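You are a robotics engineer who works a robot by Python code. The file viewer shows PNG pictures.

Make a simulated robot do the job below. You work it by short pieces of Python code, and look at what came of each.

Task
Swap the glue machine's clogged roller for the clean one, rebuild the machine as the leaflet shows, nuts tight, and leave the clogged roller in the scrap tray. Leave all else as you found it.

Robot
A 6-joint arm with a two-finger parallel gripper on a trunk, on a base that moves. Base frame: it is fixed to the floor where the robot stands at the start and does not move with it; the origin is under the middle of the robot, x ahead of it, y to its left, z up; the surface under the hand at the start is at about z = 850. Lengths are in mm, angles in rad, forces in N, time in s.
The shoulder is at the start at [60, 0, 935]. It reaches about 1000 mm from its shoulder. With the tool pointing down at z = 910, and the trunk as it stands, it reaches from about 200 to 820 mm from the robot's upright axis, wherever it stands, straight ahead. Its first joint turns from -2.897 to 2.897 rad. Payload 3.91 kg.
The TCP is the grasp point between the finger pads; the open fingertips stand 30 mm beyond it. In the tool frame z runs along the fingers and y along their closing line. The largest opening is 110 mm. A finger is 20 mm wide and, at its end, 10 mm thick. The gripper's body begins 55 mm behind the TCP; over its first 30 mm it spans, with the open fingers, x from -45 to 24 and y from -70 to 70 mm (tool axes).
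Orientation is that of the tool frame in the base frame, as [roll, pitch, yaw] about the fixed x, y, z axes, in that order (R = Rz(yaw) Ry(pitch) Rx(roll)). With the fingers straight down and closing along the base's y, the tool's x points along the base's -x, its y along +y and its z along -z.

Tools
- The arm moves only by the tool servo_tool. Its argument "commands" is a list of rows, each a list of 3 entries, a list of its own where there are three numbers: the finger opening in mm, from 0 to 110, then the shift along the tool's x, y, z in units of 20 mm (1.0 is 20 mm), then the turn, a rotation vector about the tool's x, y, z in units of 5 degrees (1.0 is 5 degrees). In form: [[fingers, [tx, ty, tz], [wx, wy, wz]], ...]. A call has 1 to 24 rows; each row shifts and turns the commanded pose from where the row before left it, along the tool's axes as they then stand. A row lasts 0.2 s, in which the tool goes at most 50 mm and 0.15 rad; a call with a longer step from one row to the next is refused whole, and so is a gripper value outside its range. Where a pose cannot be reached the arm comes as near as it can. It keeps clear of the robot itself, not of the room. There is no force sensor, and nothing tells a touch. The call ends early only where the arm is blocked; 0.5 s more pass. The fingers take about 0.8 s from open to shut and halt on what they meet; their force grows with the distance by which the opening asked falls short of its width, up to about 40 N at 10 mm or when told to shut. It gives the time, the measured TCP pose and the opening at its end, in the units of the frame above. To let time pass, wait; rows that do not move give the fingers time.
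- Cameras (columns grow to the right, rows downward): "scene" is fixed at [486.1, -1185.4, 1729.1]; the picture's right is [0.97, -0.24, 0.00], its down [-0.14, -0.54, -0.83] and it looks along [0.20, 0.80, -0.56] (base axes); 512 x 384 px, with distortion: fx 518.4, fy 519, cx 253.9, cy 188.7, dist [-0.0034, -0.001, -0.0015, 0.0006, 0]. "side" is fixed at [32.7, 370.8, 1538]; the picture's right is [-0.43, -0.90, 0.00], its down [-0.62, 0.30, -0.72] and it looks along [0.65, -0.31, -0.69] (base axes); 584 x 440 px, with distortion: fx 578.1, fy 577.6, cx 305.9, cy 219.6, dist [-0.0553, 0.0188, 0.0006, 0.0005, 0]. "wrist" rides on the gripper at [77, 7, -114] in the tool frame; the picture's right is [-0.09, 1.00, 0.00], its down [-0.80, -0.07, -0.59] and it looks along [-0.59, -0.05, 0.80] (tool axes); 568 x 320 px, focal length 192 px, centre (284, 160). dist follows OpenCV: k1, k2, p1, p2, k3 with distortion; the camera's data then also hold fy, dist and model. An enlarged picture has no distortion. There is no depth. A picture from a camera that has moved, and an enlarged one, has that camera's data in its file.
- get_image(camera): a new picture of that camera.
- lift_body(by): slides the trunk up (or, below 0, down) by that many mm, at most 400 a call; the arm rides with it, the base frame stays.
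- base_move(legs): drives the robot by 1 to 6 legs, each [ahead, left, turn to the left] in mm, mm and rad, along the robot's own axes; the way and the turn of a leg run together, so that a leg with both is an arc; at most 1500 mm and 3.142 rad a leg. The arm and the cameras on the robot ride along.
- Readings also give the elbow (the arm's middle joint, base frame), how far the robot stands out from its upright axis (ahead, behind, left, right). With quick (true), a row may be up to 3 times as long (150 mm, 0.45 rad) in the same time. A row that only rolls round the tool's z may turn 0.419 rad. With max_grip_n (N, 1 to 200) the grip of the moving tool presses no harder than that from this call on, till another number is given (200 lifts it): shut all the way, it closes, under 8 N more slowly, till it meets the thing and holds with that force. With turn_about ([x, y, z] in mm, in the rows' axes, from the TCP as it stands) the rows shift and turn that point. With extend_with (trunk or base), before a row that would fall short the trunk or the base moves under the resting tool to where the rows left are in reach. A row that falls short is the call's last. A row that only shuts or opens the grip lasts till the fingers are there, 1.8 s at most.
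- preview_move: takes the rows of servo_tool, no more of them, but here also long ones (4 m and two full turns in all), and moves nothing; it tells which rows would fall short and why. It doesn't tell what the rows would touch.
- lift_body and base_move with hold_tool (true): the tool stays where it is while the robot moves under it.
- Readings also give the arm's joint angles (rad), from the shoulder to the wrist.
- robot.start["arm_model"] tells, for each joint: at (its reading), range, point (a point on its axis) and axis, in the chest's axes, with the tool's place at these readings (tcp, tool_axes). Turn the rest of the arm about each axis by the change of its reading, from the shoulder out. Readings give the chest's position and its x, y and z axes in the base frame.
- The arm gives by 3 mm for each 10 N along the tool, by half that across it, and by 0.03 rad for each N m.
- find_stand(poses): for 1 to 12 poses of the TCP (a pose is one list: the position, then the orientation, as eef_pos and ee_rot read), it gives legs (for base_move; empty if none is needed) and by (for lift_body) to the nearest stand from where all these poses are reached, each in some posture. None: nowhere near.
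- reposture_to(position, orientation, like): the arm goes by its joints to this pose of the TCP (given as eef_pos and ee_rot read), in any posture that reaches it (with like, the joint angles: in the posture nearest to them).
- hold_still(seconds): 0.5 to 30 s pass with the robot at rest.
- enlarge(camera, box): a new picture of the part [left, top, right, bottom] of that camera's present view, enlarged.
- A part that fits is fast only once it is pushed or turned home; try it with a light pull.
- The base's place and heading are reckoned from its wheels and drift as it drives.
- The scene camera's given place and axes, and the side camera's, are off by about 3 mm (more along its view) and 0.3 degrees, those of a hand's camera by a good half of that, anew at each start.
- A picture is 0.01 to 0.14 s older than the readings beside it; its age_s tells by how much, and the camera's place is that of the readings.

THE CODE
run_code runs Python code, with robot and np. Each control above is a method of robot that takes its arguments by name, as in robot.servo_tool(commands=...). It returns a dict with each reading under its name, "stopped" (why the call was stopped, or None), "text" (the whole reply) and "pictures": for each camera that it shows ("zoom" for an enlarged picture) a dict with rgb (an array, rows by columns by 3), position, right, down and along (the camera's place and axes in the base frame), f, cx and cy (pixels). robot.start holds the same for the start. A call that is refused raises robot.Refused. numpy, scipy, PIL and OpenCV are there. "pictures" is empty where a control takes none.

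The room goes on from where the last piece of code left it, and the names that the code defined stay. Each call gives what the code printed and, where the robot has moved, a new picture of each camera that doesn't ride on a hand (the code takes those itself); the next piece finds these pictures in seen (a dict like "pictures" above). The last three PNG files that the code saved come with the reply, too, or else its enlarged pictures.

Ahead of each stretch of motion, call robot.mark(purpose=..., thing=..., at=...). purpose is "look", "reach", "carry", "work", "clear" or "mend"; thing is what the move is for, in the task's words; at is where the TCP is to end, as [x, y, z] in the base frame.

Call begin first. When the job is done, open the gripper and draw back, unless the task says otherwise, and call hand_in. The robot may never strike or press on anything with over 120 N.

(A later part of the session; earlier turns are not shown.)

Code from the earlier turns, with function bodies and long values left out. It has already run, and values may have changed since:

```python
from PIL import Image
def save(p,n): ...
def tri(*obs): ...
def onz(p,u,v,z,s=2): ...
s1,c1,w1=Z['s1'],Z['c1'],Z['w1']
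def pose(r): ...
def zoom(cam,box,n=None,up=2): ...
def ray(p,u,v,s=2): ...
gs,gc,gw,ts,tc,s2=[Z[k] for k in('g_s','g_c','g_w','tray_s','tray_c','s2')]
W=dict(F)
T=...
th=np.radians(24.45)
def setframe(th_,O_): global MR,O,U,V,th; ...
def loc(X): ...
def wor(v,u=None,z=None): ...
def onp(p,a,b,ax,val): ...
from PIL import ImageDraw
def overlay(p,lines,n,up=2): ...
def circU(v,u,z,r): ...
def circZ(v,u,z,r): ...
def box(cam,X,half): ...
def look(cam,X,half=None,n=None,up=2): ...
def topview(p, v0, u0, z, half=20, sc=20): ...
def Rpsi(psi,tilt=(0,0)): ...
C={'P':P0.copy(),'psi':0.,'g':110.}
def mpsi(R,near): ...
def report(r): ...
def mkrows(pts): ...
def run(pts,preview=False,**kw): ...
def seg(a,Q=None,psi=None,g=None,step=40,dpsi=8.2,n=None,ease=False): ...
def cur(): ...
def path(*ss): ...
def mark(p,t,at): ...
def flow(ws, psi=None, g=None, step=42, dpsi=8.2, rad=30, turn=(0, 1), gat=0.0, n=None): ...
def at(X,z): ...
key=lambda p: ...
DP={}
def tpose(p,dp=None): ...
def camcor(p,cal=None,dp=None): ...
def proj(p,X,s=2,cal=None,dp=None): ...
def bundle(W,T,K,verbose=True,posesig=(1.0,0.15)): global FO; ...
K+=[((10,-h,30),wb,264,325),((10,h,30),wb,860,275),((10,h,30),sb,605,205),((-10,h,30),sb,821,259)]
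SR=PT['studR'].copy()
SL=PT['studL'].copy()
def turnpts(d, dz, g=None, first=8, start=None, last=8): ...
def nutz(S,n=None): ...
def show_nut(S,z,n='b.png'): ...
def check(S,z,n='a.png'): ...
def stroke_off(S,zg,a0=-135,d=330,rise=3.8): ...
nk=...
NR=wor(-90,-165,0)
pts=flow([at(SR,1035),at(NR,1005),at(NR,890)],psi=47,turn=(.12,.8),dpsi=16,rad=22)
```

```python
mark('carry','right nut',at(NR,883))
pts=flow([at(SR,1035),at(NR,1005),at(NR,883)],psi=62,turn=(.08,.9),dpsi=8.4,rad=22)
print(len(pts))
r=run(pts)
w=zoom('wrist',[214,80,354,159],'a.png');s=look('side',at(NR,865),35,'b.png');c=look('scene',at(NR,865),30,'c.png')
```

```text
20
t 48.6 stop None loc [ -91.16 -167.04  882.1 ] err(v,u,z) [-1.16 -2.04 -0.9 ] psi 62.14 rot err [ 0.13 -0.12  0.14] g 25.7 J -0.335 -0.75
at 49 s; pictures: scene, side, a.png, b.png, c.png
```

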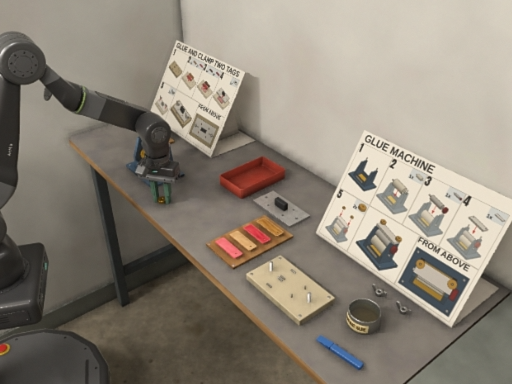

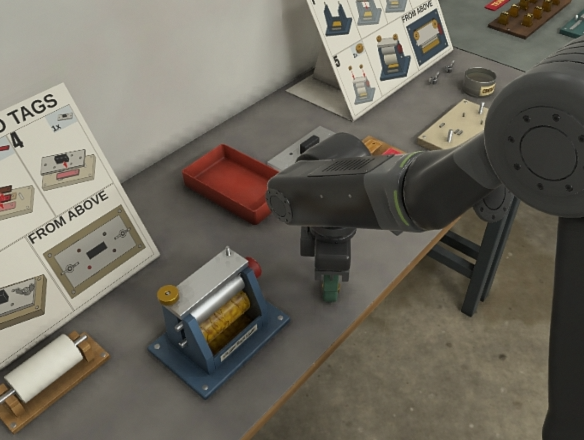

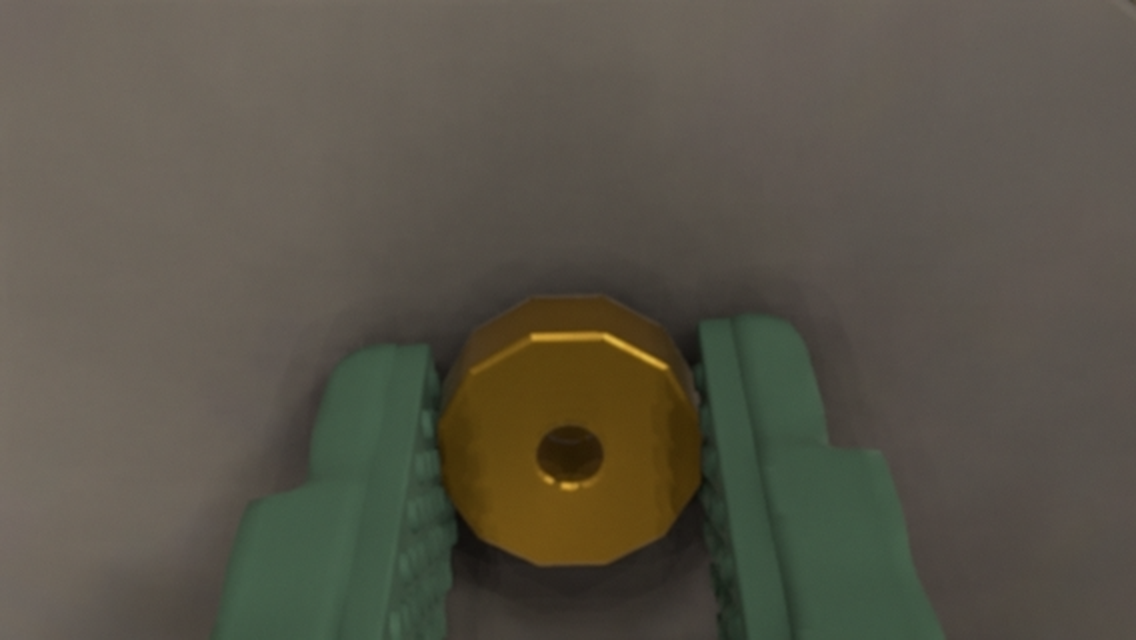

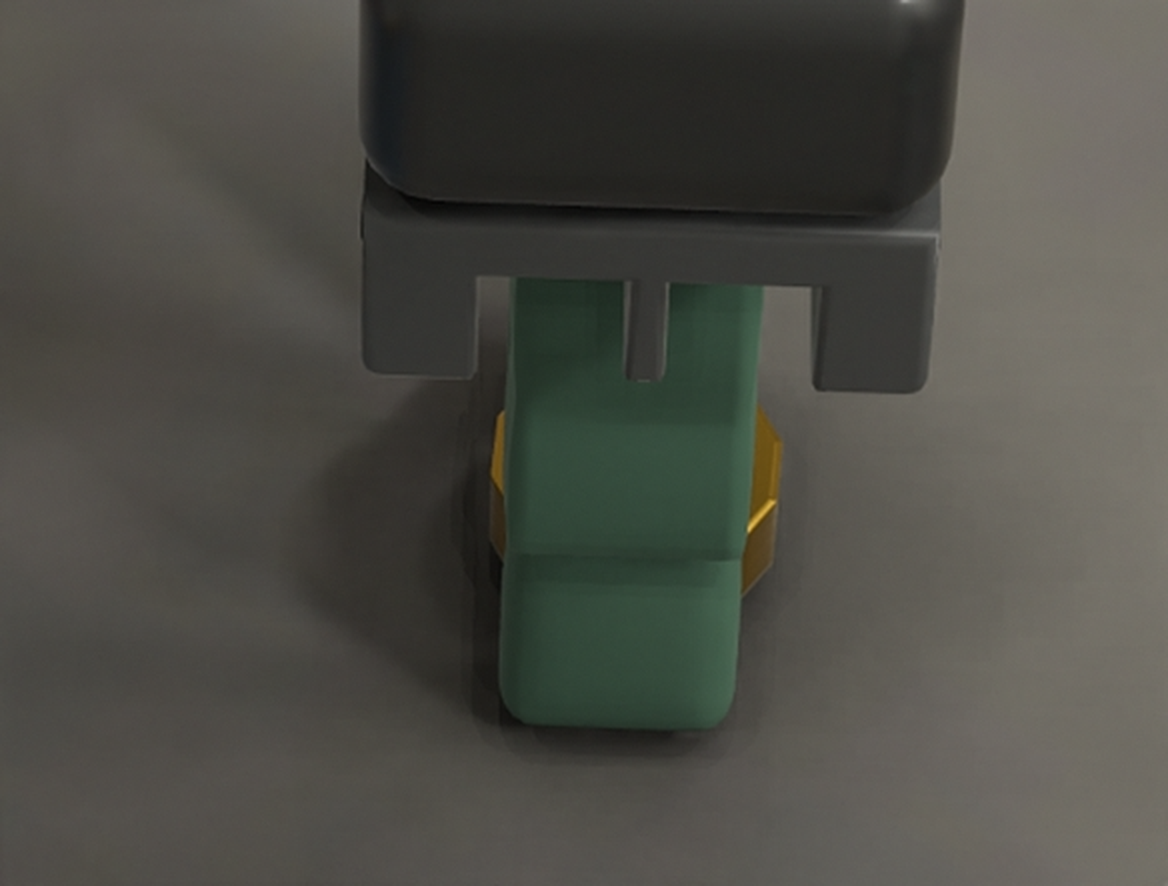

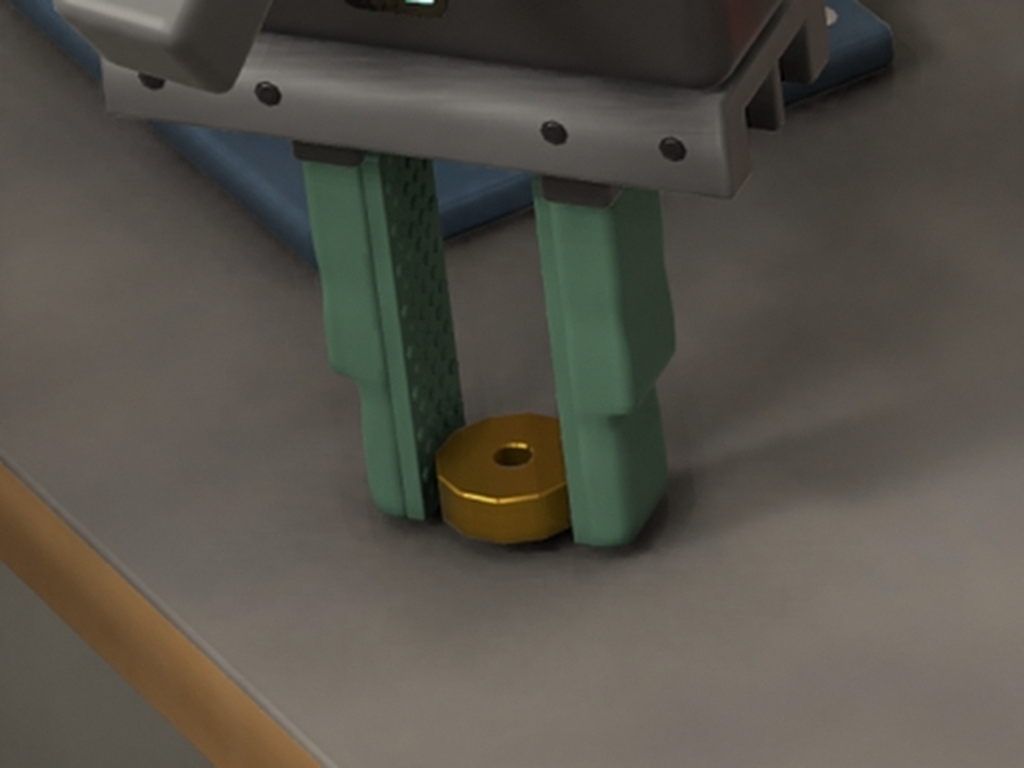

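```python
mark('clear','right nut',at(NR,883))
r=run(path(dict(g=42)))
wNR=zoom('wrist',[214,80,354,159],'c.png');cNR=look('scene',at(NR,865),30)
cmdNR=cur()
mark('reach','left nut',at(SL,996.7))
pts=flow([at(NR,1045),at(SL,1045),at(SL,1014)],psi=-105,turn=(.05,.95),dpsi=8.4,rad=45)
print(len(pts));r=run(pts)
wL=zoom('wrist',[194,70,374,171],'a.png');sL=look('side',at(SL,985),49,'b.png')
print('pred stud',proj(wL,SL),proj(wL,SR))
```

```text
t 49.4 stop None loc [ -89.62 -166.31  881.4 ] err(v,u,z) [ 0.38 -1.31 -1.6 ] psi 62.14 rot err [ 0.19 -0.    0.14] g 41.7 J -0.335 -0.749
23
t 54.4 stop None loc [   0.37   50.7  1011.5 ] err(v,u,z) [ 0.35 -1.45 -2.5 ] psi -105.11 rot err [-0.07  0.18 -0.11] g 41.7 J -0.737 2.571
pred stud [560.9  368.88] [983.18 752.22]
at 54 s; pictures: scene, side, c.png, a.png, b.png
```

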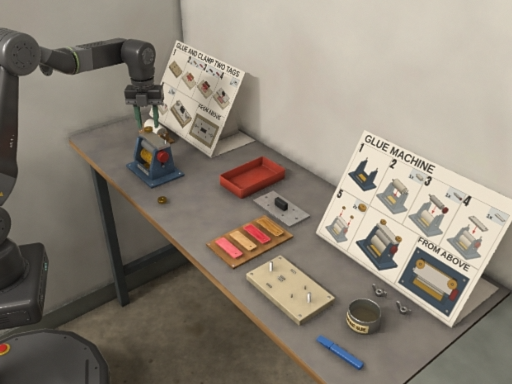

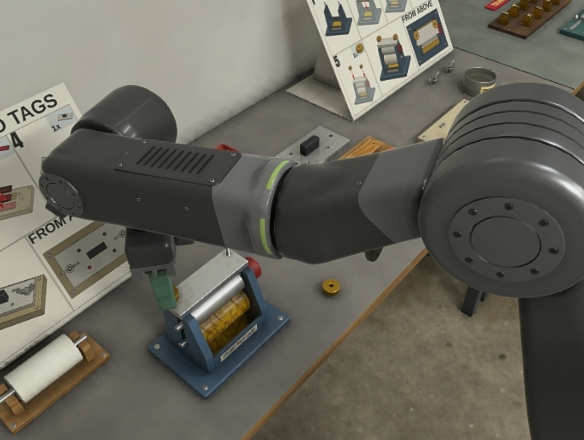

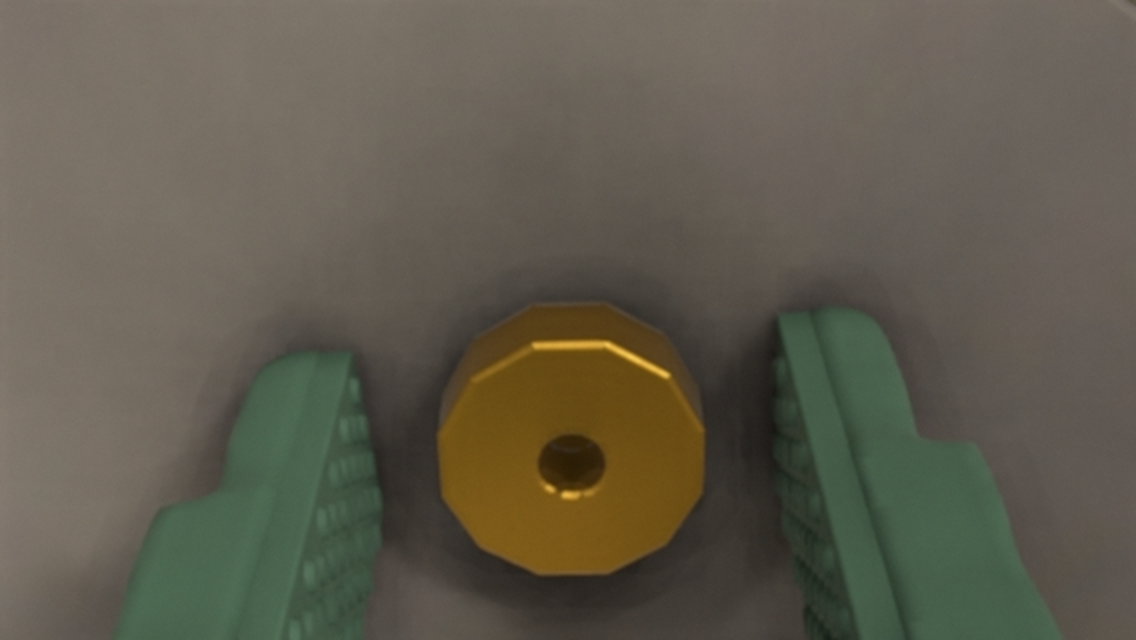

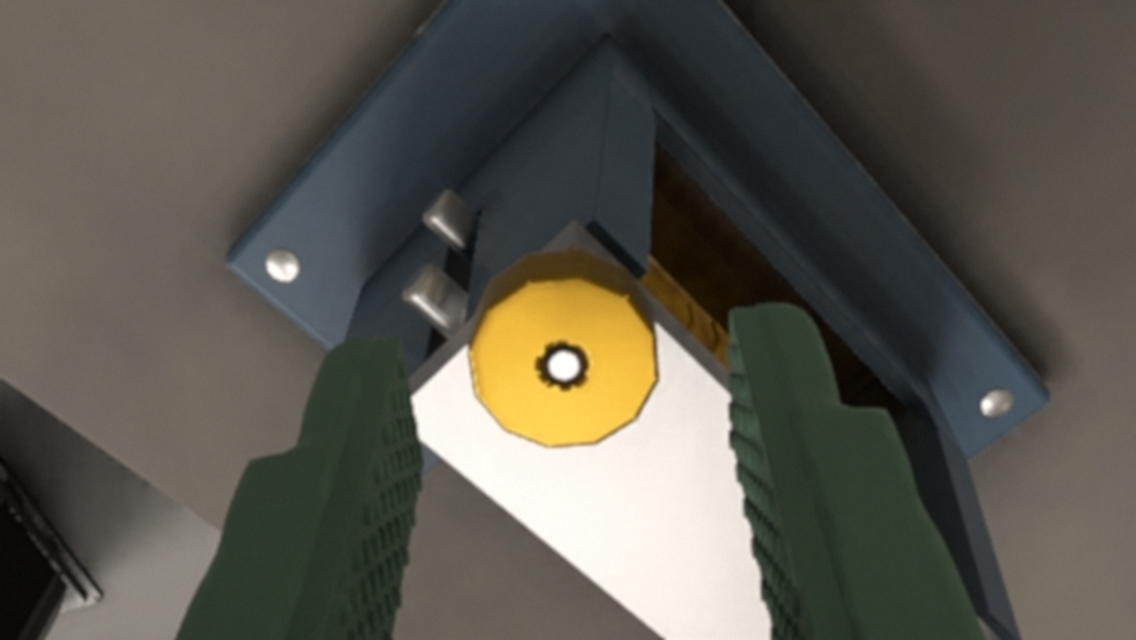

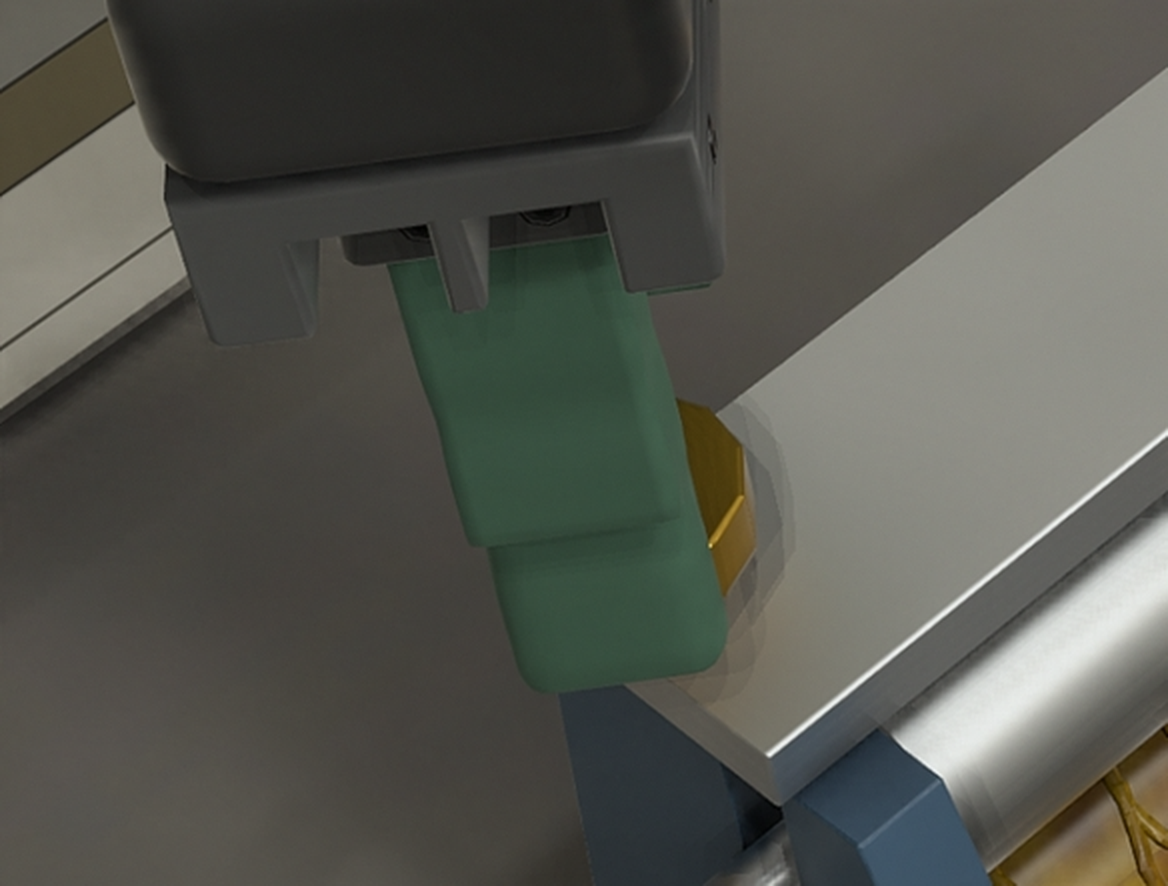

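```python
X=onz(wL,563,365,977.15);d=X-wL['P'];print('stud from tcp',d@MR,d@wL['R'])
C['P']=C['P']-np.array([d[0],d[1],0])*0.8   # rebase my record of the aim
mark('reach','left nut',at(SL,996.7))
pts=path(dict(Q=at(SL,996.5),n=2));pts+=seg(pts[-1],g=0)
r=run(pts)
wL2=zoom('wrist',[234,95,334,151],'b.png')
mark('work','unscrew left nut',at(SL,998))
r=run(turnpts(316,3.0))
check(SL,977.8);
```

```text
stud from tcp [  0.28   1.67 -34.35] [ 1.57 -0.79 34.35]
t 55.9 stop None loc [  0.88  51.35 995.4 ] err(v,u,z) [ 0.86 -0.8  -1.1 ] psi -105.11 rot err [-0.15  0.09 -0.11] g 25.6 J -0.74 2.574
t 59.3 stop None loc [  0.92  52.65 995.7 ] err(v,u,z) [ 0.9  0.5 -3.8] psi 211.34 rot err [-0.17  0.15  0.34] g 25.6 J -0.738 -2.95
at 59 s; pictures: scene, side, b.png, a.png
```

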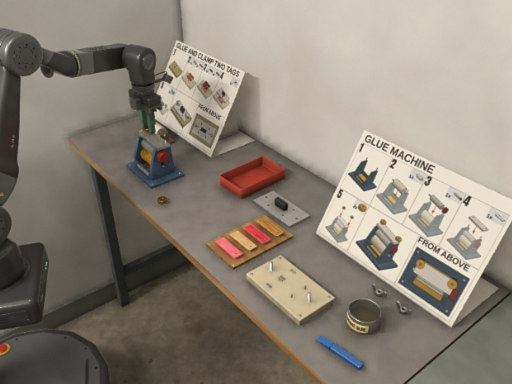

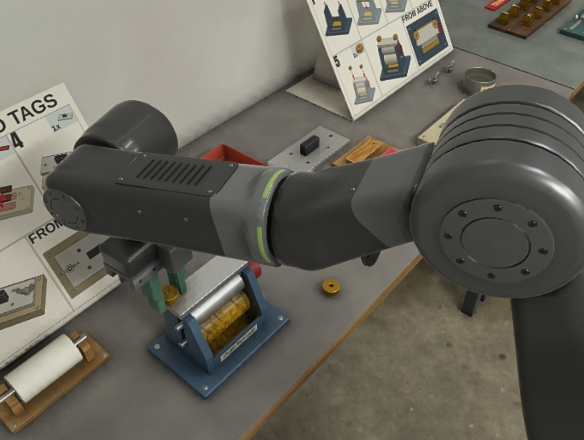

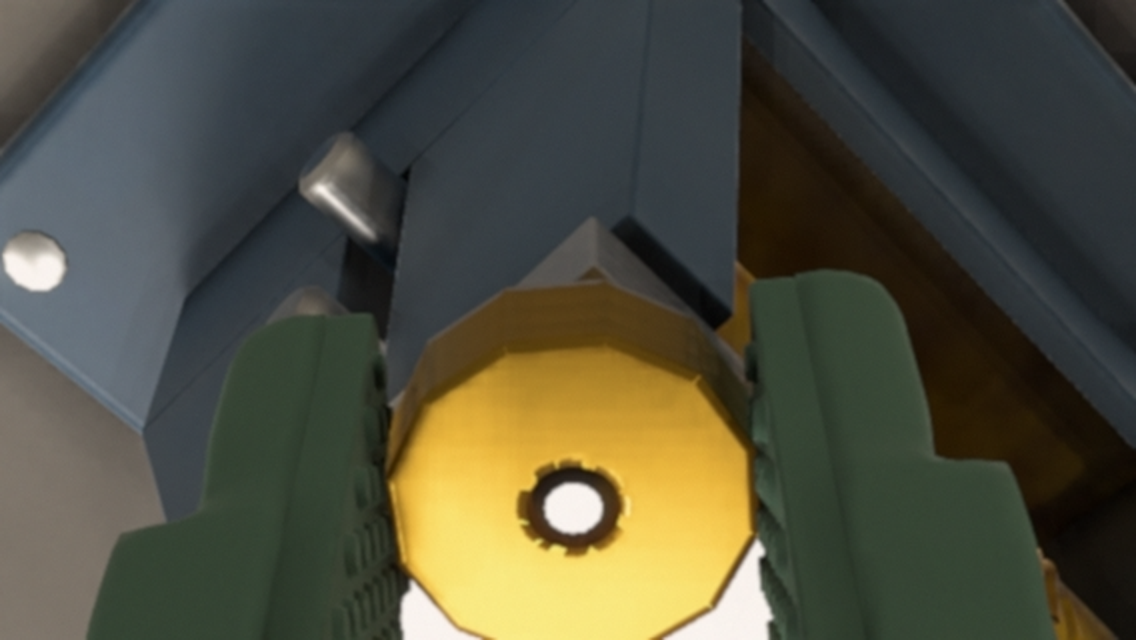

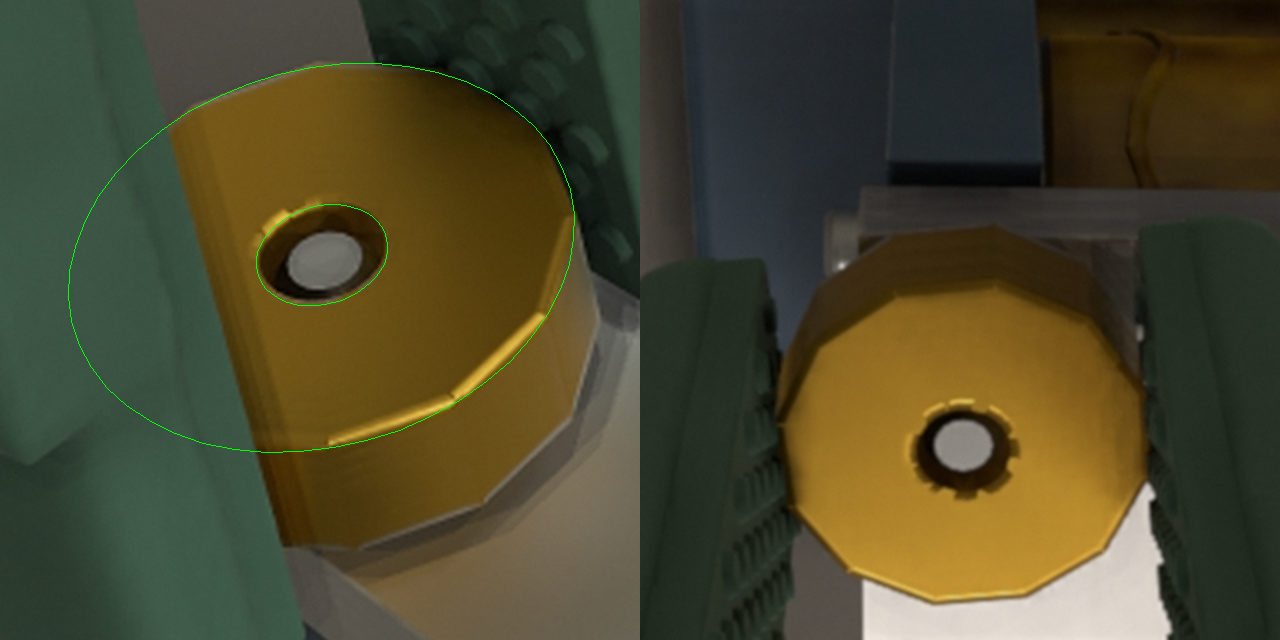

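```python
mark('work','unscrew left nut',at(SL,1004))
nk=1
for i in range(4):
    dz=stroke_off(SL,999.5+.92*(nk-1),a0=-119,d=330,rise=(.92 if nk<3 else 3.8));nk+=1
    print('stroke',nk,'rise',dz)
    if dz>2.6 and nk>3: break
check(SL,976.9+.91*nk);
```

```text
t 64.1 stop None loc [  1.08  52.03 996.9 ] err(v,u,z) [ 1.06 -0.12 -2.6 ] psi -118.69 rot err [-0.1   0.28  0.31] g 24.7 J -0.738 2.81
t 67.7 stop None loc [  0.01  51.85 997.3 ] err(v,u,z) [-0.01 -0.3  -3.12] psi 211.11 rot err [ 0.15 -0.04  0.11] g 24.0 J -0.738 -2.944
stroke 2 rise 0.39999999999997726
t 72.8 stop None loc [ -1.35  51.26 999.7 ] err(v,u,z) [-1.37 -0.88 -0.72] psi -118.86 rot err [-0.23 -0.03  0.13] g 25.4 J -0.74 2.815
t 76.4 stop None loc [  -1.11   51.81 1000.5 ] err(v,u,z) [-1.12 -0.34 -0.84] psi 210.88 rot err [ 0.06  0.24 -0.12] g 25.3 J -0.738 -2.943
stroke 3 rise 0.7999999999999545
t 81.2 stop None loc [  -0.07   51.67 1001.6 ] err(v,u,z) [-0.09 -0.48  0.26] psi -119.04 rot err [ 0.11  0.29 -0.04] g 25.7 J -0.738 2.813
t 84.8 stop None loc [  -0.76   52.09 1002.8 ] err(v,u,z) [-0.78 -0.06 -2.34] psi 211.17 rot err [0.15 0.02 0.17] g 25.7 J -0.737 -2.951
stroke 4 rise 1.1999999999999318
t 89.8 stop None loc [  -1.16   51.94 1001.7 ] err(v,u,z) [-1.17 -0.21 -0.56] psi -118.75 rot err [-0.26  0.1   0.25] g 24.1 J -0.74 2.813
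t 93.6 stop None loc [  -0.03   51.76 1003.4 ] err(v,u,z) [-0.05 -0.39 -2.66] psi 211.00 rot err [ 0.08  0.07 -0.  ] g 24.1 J -0.738 -2.944
stroke 5 rise 1.6999999999999318
at 94 s; pictures: scene, side, a.png
```

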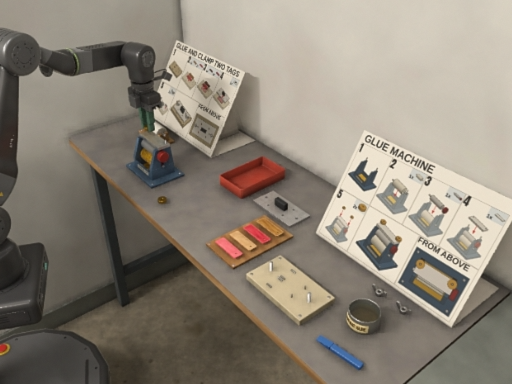

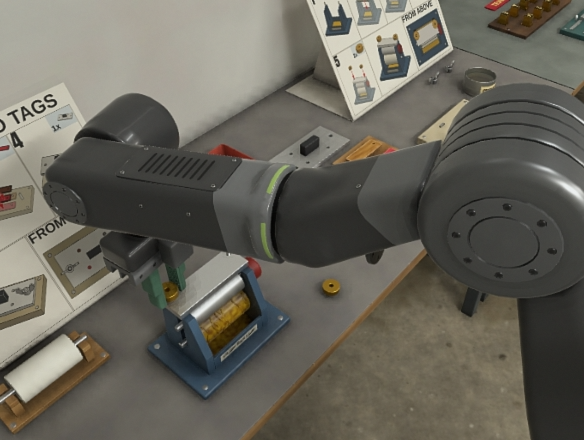

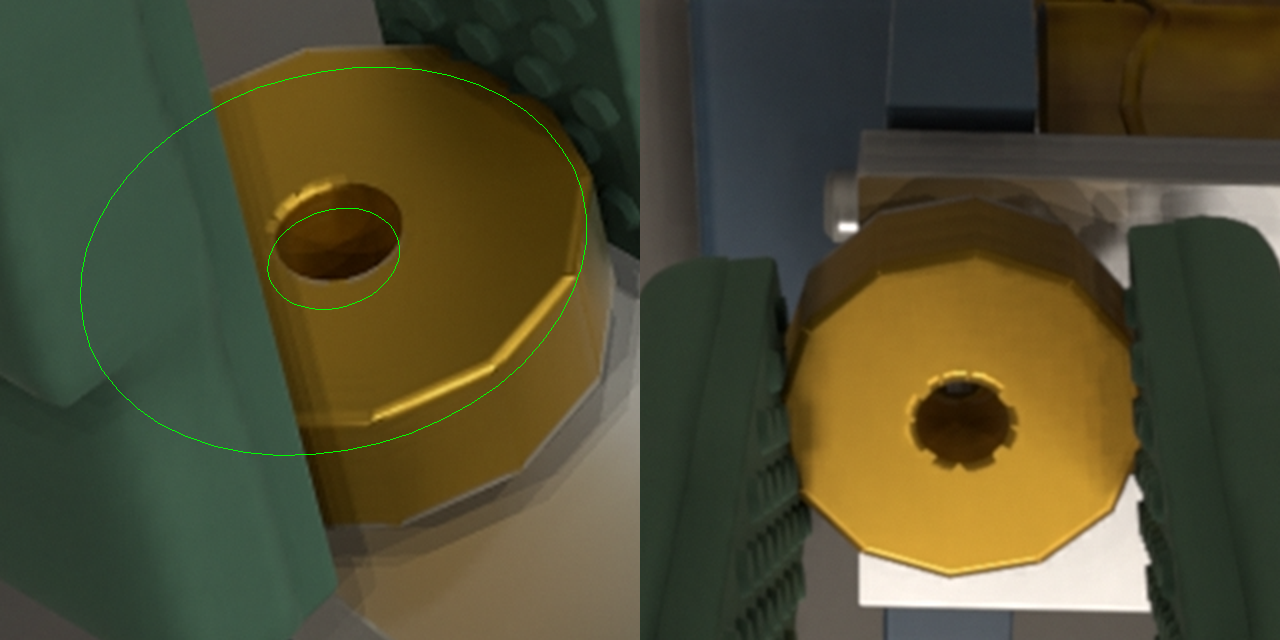

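```python
NL=wor(-55,165,0)
mark('carry','left nut',at(NL,883))
pts=flow([at(SL,1035),at(NL,1005),at(NL,884)],psi=165,turn=(.15,.8),dpsi=8.4,rad=22)
print(len(pts));r=run(pts)
w=zoom('wrist',[214,80,354,159],'a.png');s=look('side',at(NL,865),35,'b.png')
```

```text
10
t 95.8 stop None loc [-58.08 164.72 881.4 ] err(v,u,z) [-3.08 -0.28 -2.6 ] psi 165.22 rot err [0.3  0.05 0.22] g 24.1 J -0.967 -1.918
at 96 s; pictures: scene, side, a.png, b.png
```

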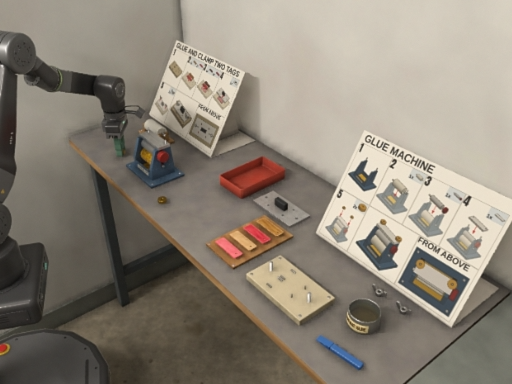

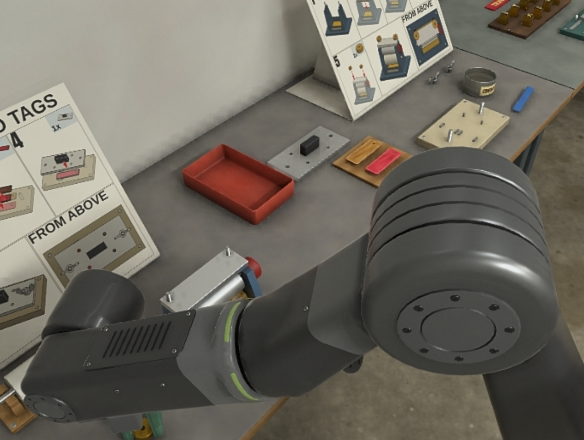

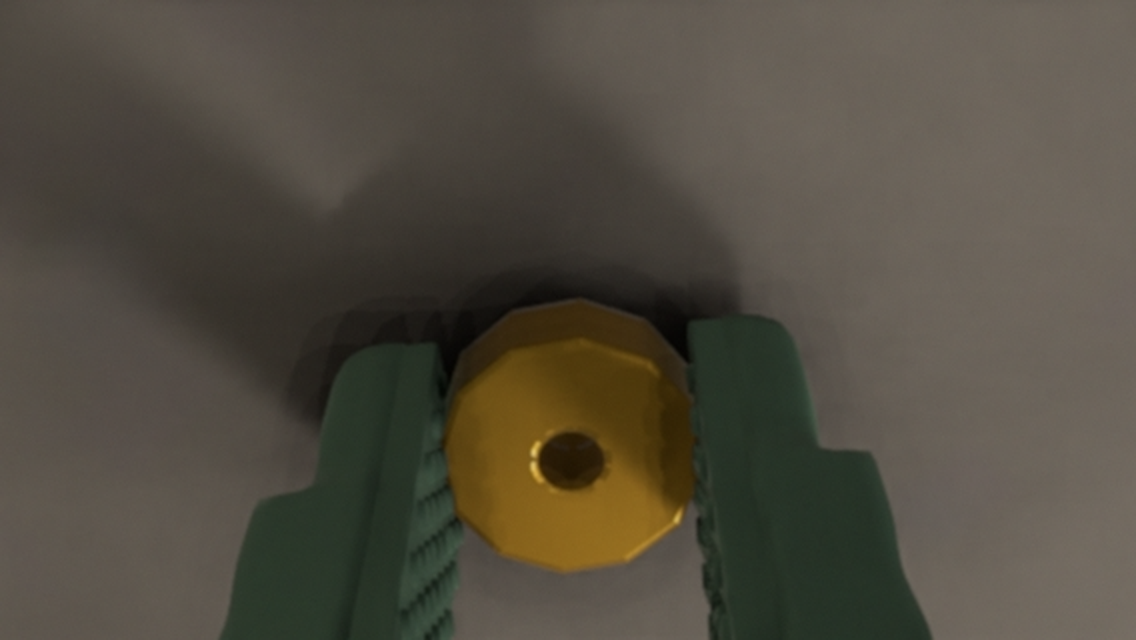

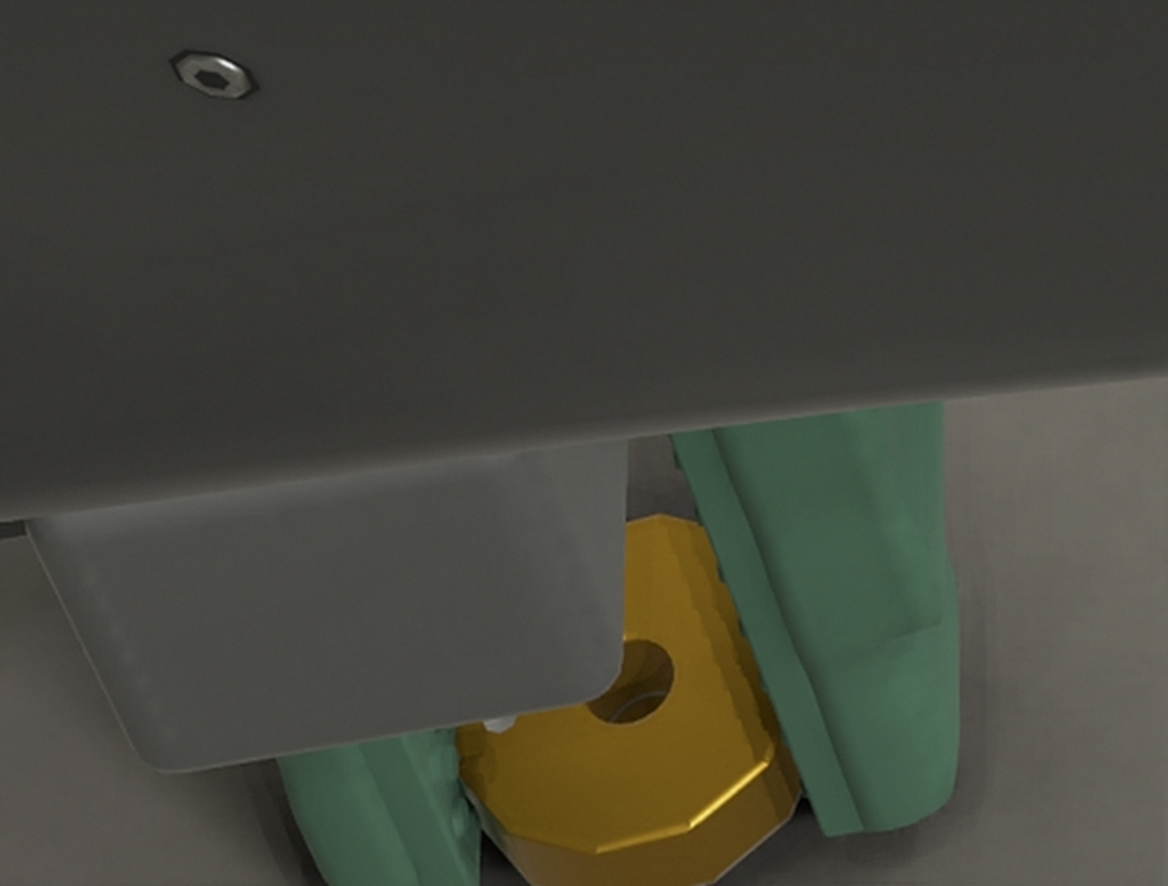

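```python
mark('clear','left nut',at(NL,883))
r=run(path(dict(g=44)))
wNL=zoom('wrist',[214,80,354,159],'c.png');cmdNL=cur()
PS=90+np.degrees(th)
PL=wor(-10.3,0,0)
mark('reach','top plate',at(PL,987))
pts=flow([at(NL,1045),at(PL,1045),at(PL,1008)],psi=PS,g=56,turn=(.15,.9),dpsi=8.4,rad=45,gat=.1)
print(len(pts));r=run(pts)
wP=zoom('wrist',[164,20,404,155],'a.png');sP=look('side',at(PL,970),75,'b.png')
print('pred stud',proj(wP,SL),proj(wP,SR))
```

```text
t 96.6 stop None loc [-57.64 165.94 882.4 ] err(v,u,z) [-2.64  0.94 -1.6 ] psi 165.33 rot err [0.21 0.2  0.33] g 44.4 J -0.967 -1.92
11
t 99.3 stop None loc [  -8.34    0.62 1006.  ] err(v,u,z) [ 1.96  0.62 -2.  ] psi 114.51 rot err [ 0.06 -0.03  0.06] g 56.0 J -0.654 -1.344
pred stud [551.66 748.34] [480.74 215.05]
at 99 s; pictures: scene, side, c.png, a.png, b.png
```

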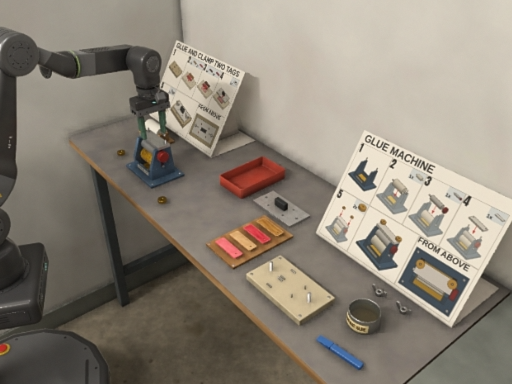

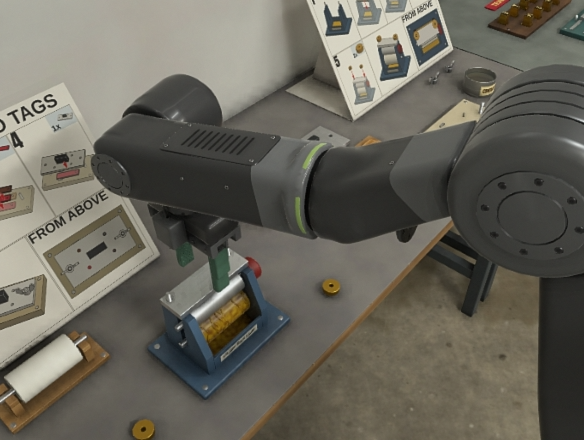

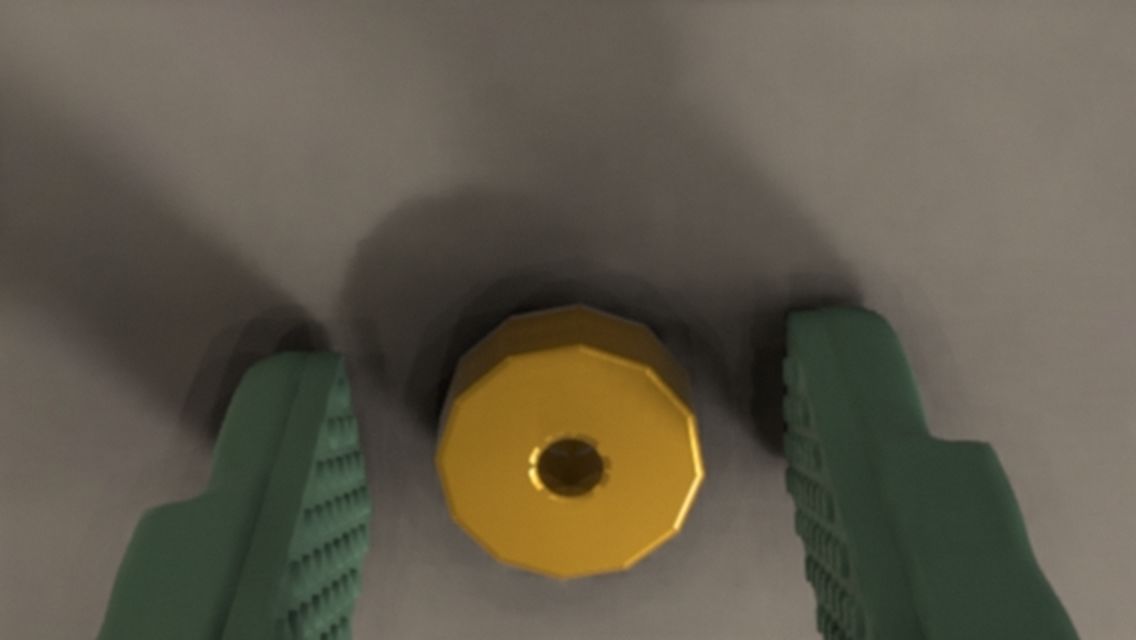

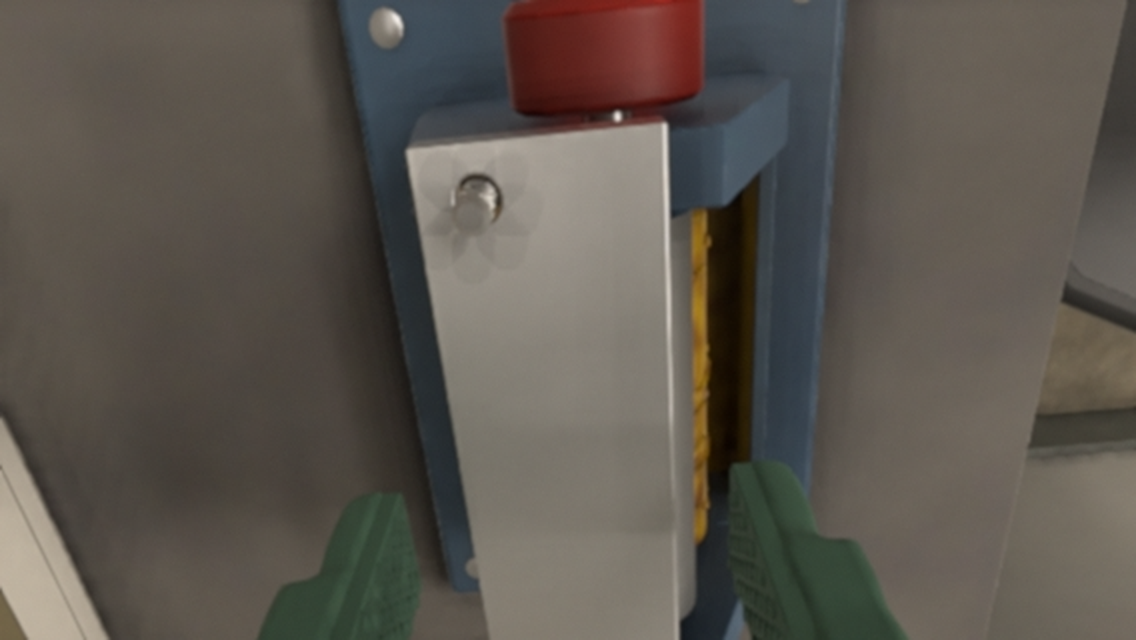

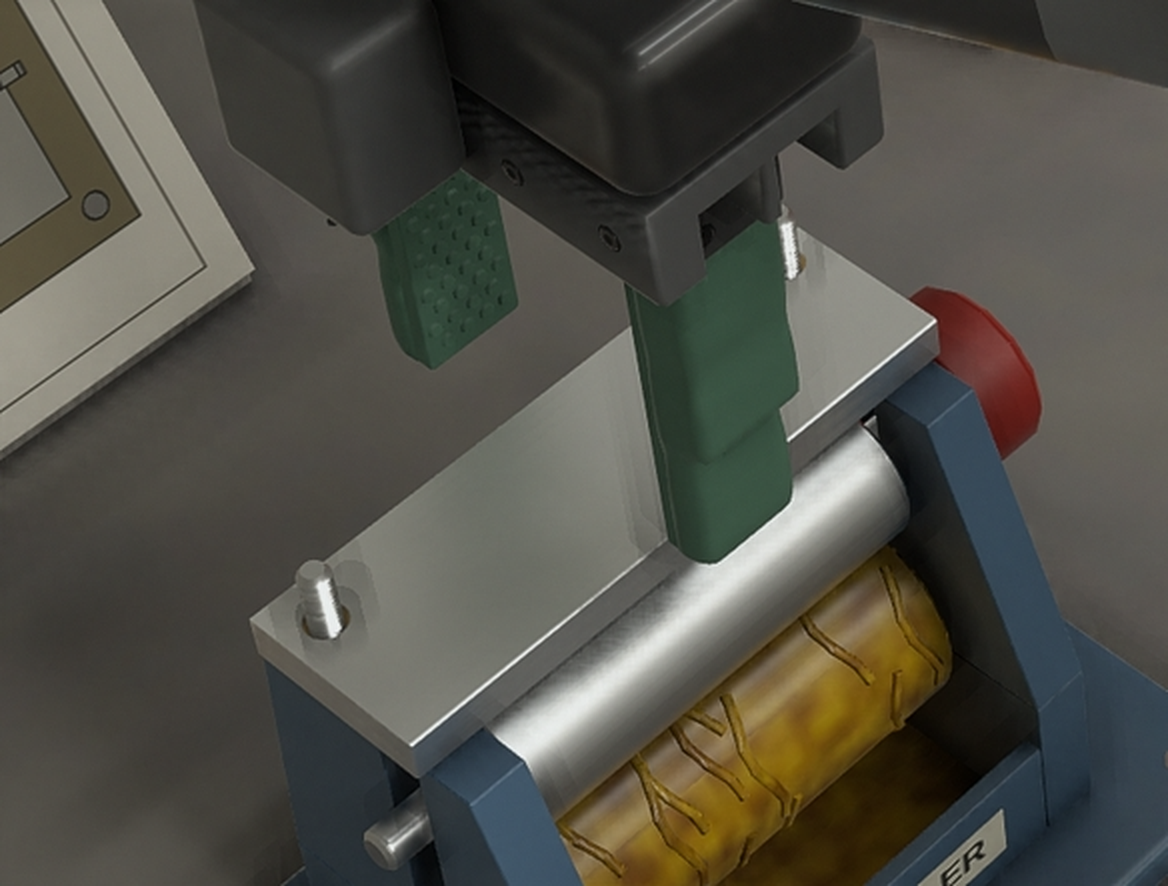

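```python
W['studR']+=[(wP,472,215)];W['studL']+=[(sP,313,569),(wL,563,365)]
W['scrBR']+=[(wP,387,28)];W['scrBL']+=[(wL,283,266)];W['scrFR']+=[(wL,996,403)]
W['plBR']=[(wP,406,149)];W['plFR']+=[(wP,666,123),(sP,936,320)];W['plFL']+=[(sP,413,744)]
T['q2']+=[(sP,511,172)];T['q1']+=[(sP,609,238)]
K+=[((-10,-28,30),sP,431,369),((10,-28,30),sP,519,306)]
PT=bundle(W,T,K)
print('plate',onp(wP,406,149,2,964),onp(wP,666,123,2,964),onp(sP,250,619,2,964),onp(sP,413,744,2,964),onp(wP,488,638,2,964),onp(wP,677,638,2,964))
print('tool',loc(tpose(wP)[0]),mpsi(tpose(wP)[1],114))
print('hole',onp(wP,455,201,2,964),onp(wP,502,198,2,964),onp(sP,303,622,2,964),onp(sP,350,622,2,964))
```

```text
cost 1156.0801879357518 227 max 255.9370892450174
{'side': array([-0.36, -0.51, -2.85,  0.11, -0.16, -0.02]), 'scene': array([ 0.07,  0.61,  2.99,  0.38, -0.01,  0.12]), 'wrist': array([-0.36,  0.85, -2.56,  0.  , -0.11,  0.13])}
[ 23.4   45.97  25.19 -64.04  24.89   6.47 -88.03  -0.39   0.89   0.08]
mount [  77.87    6.71 -116.56]
[ 477.7   -5.4 1100.7] [ 0.67 -0.85 -0.17] [ 0.06 -0.09 -0.07]
[ 520.2  330.2 1011.5] [-1.41  1.06 -3.65] [ -4.16   1.82 -38.39]
[ 533.  281. 1006.] [-0.31 -0.25  0.85] [-0.01  0.01  0.05]
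[ 563.2  237.2 1019.4] [0.68 0.03 1.42] [ 0.03 -0.01  0.18]
studL [  1.05  51.77 978.18] 0.3
studR [  0.97 -52.37 978.08] 0.3
scrFL [-70.04  74.17 860.3 ] 0.24
scrFR [-69.57 -74.36 859.46] 0.73
scrBR [ 27.92 -74.04 860.35] 0.59
plFR [-28.57 -60.12 964.84] 0.65
plFL [-29.1   59.51 965.42] 0.49
hole1 [ 157.43 -347.13  858.53] 0.1
plc1 [ 196.04 -333.43  858.28] 0.01
plc2 [ 118.57 -333.52  858.34] 0.02
scrBL [-14.66  94.47 924.63] 35.46
plate [ 11.19 -60.11 964.  ] [-28.67 -60.01 964.  ] [ 11.59  59.16 964.  ] [-28.21  58.76 964.  ] [ 11.58  31.81 964.  ] [-28.62  35.42 964.  ]
tool [  -8.65    0.37 1006.85] 114.55701966635833
hole [  4.87 -52.3  964.  ] [ -2.6  -52.06 964.  ] [  4.46  53.98 964.  ] [ -1.44  49.03 964.  ]
at 99 s; pictures: none, as the robot has not moved
```

```python
W['scrBL'].pop();W['scrFR'].pop();DP.pop(key(wL))
W['scrFL']+=[(wL,283,266)];W['scrBR']+=[(wL,996,403)]
PT=bundle(W,T,K)
print('plate',onp(wP,406,149,2,964),onp(wP,666,123,2,964),onp(sP,250,619,2,964),onp(sP,413,744,2,964),onp(wP,488,638,2,964),onp(wP,677,638,2,964))
print('tool',loc(tpose(wP)[0]),mpsi(tpose(wP)[1],114))
```

```text
cost 27.243093607999143 227 max 1.958402576726428
{'side': array([-1.23,  0.21, -3.13,  0.1 , -0.07, -0.13]), 'scene': array([-0.14, -0.04,  2.01,  0.32, -0.02,  0.14]), 'wrist': array([-0.42,  1.09, -2.67,  0.09, -0.08,  0.08])}
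[ 23.37  45.97  25.19 -64.18  24.8    6.46 -88.17  -0.38   0.91   0.09]
mount [  77.74    6.64 -116.8 ]
[ 477.7   -5.4 1100.7] [ 0.34 -0.74 -0.67] [-0.04 -0.05 -0.1 ]
[ 520.2  330.2 1011.5] [0.1  0.04 0.62] [ 0.05  0.04 -0.03]
[ 533.  281. 1006.] [-0.8   0.03 -0.33] [-0.04  0.05  0.01]
[ 563.2  237.2 1019.4] [0.18 0.24 0.34] [-0.07 -0.    0.08]
studL [  0.45  52.12 976.96] 0.26
studR [  0.45 -52.2  976.96] 0.3
scrFL [-70.86  74.2  859.18] 0.22
scrFR [-70.89 -74.37 858.98] 0.25
scrBR [ 27.37 -74.02 859.06] 0.54
plFR [-29.12 -59.98 963.75] 0.66
plFL [-29.67  59.74 964.19] 0.45
hole1 [ 156.82 -347.3   857.45] 0.09
plc1 [ 195.46 -333.57  857.12] 0.0
plc2 [ 117.93 -333.68  857.31] 0.04
scrBL [ 27.46  74.03 859.19] 0.14
plate [ 10.5  -60.06 964.  ] [-29.12 -59.97 964.  ] [ 10.03  59.91 964.  ] [-29.65  59.47 964.  ] [ 10.83  31.2  964.  ] [-29.08  34.78 964.  ]
tool [  -9.15    0.65 1005.67] 114.5178304446365
at 99 s; pictures: none, as the robot has not moved
```

```python
setframe(th,(PT['studL']+PT['studR'])/2);SL=PT['studL'].copy();SR=PT['studR'].copy()
def rebase(Ptrue,dz=0):
    C['P']=np.array(Ptrue,float)+[0,0,dz]
rebase(tpose(wP)[0],1.2)
PL=wor(-9.9,0,0)
mark('reach','top plate',at(PL,987.3))
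pts=path(dict(Q=at(PL,987.3),n=2));pts+=seg(pts[-1],g=0)
r=run(pts)
wP2=zoom('wrist',[164,20,404,155],'a.png');sP2=look('side',at(PL,970),75,'b.png')
```

```text
t 101.3 stop None loc [ -9.7    0.85 987.2 ] err(v,u,z) [ 0.2   0.85 -0.1 ] psi 114.57 rot err [-0.06  0.43  0.12] g 39.0 J -0.654 -1.346
at 101 s; pictures: scene, side, a.png, b.png
```

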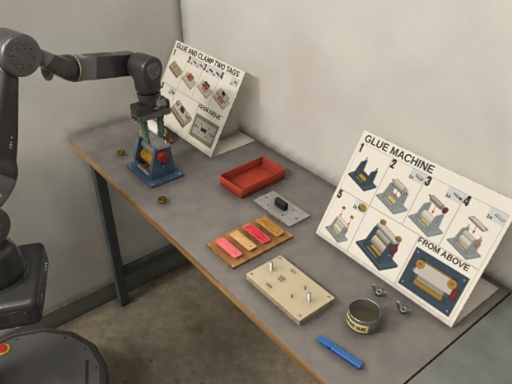

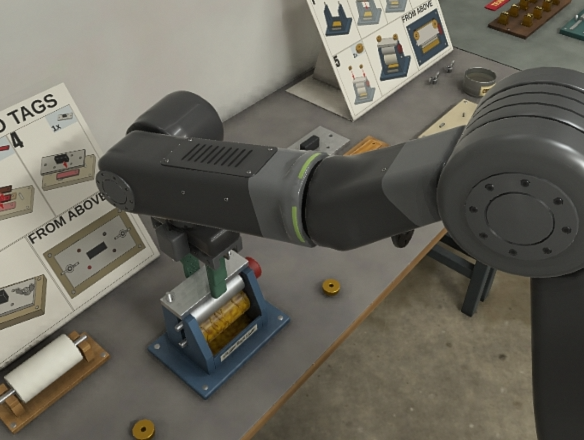

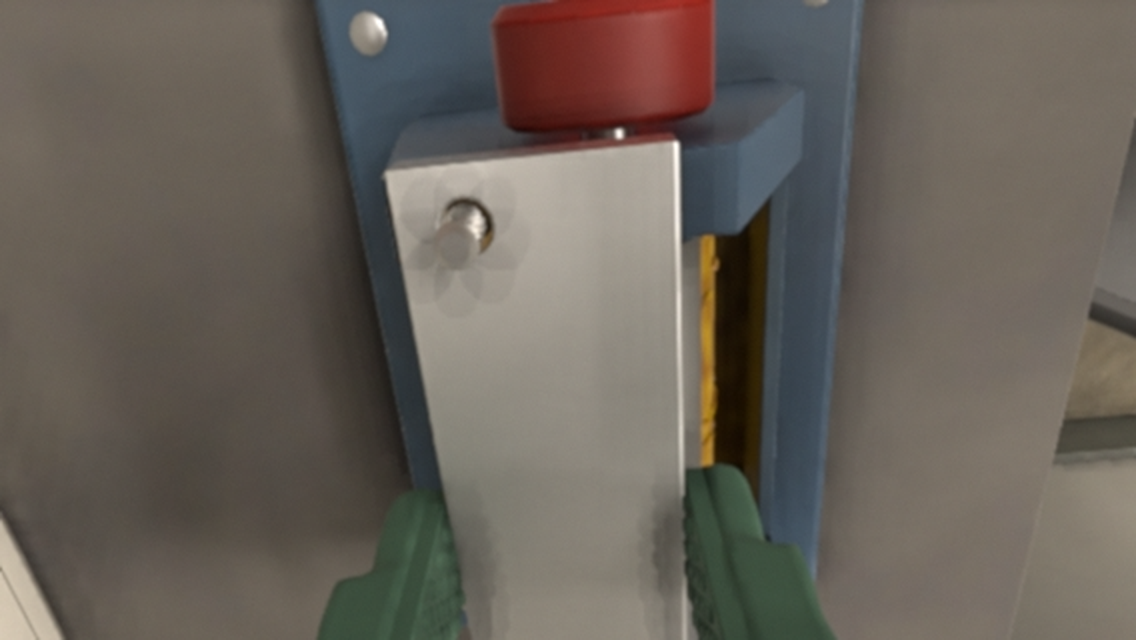

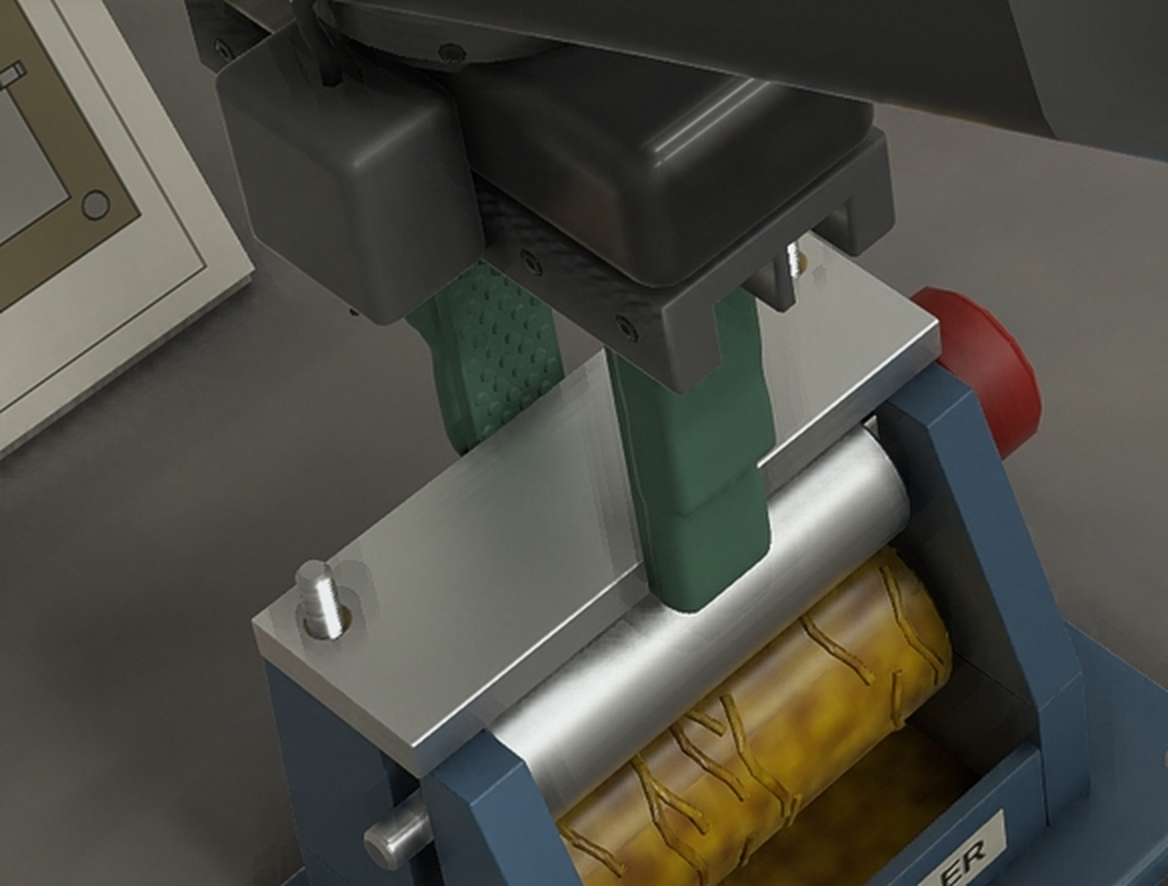

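```python
mark('carry','top plate',at(PL,1018))
r=run(path(dict(Q=at(PL,1018),n=4,ease=True)))
wP3=zoom('wrist',[164,20,404,155],'a.png');sP3=look('side',at(PL,970),75,'b.png');cP3=look('scene',at(PL,975),43,'c.png')
```

```text
t 102.6 stop None loc [ -11.05    1.02 1018.4 ] err(v,u,z) [-1.15  1.02  0.4 ] psi 114.57 rot err [-0.06  0.43  0.12] g 39.0 J -0.654 -1.344
at 103 s; pictures: scene, side, a.png, b.png, c.png
```

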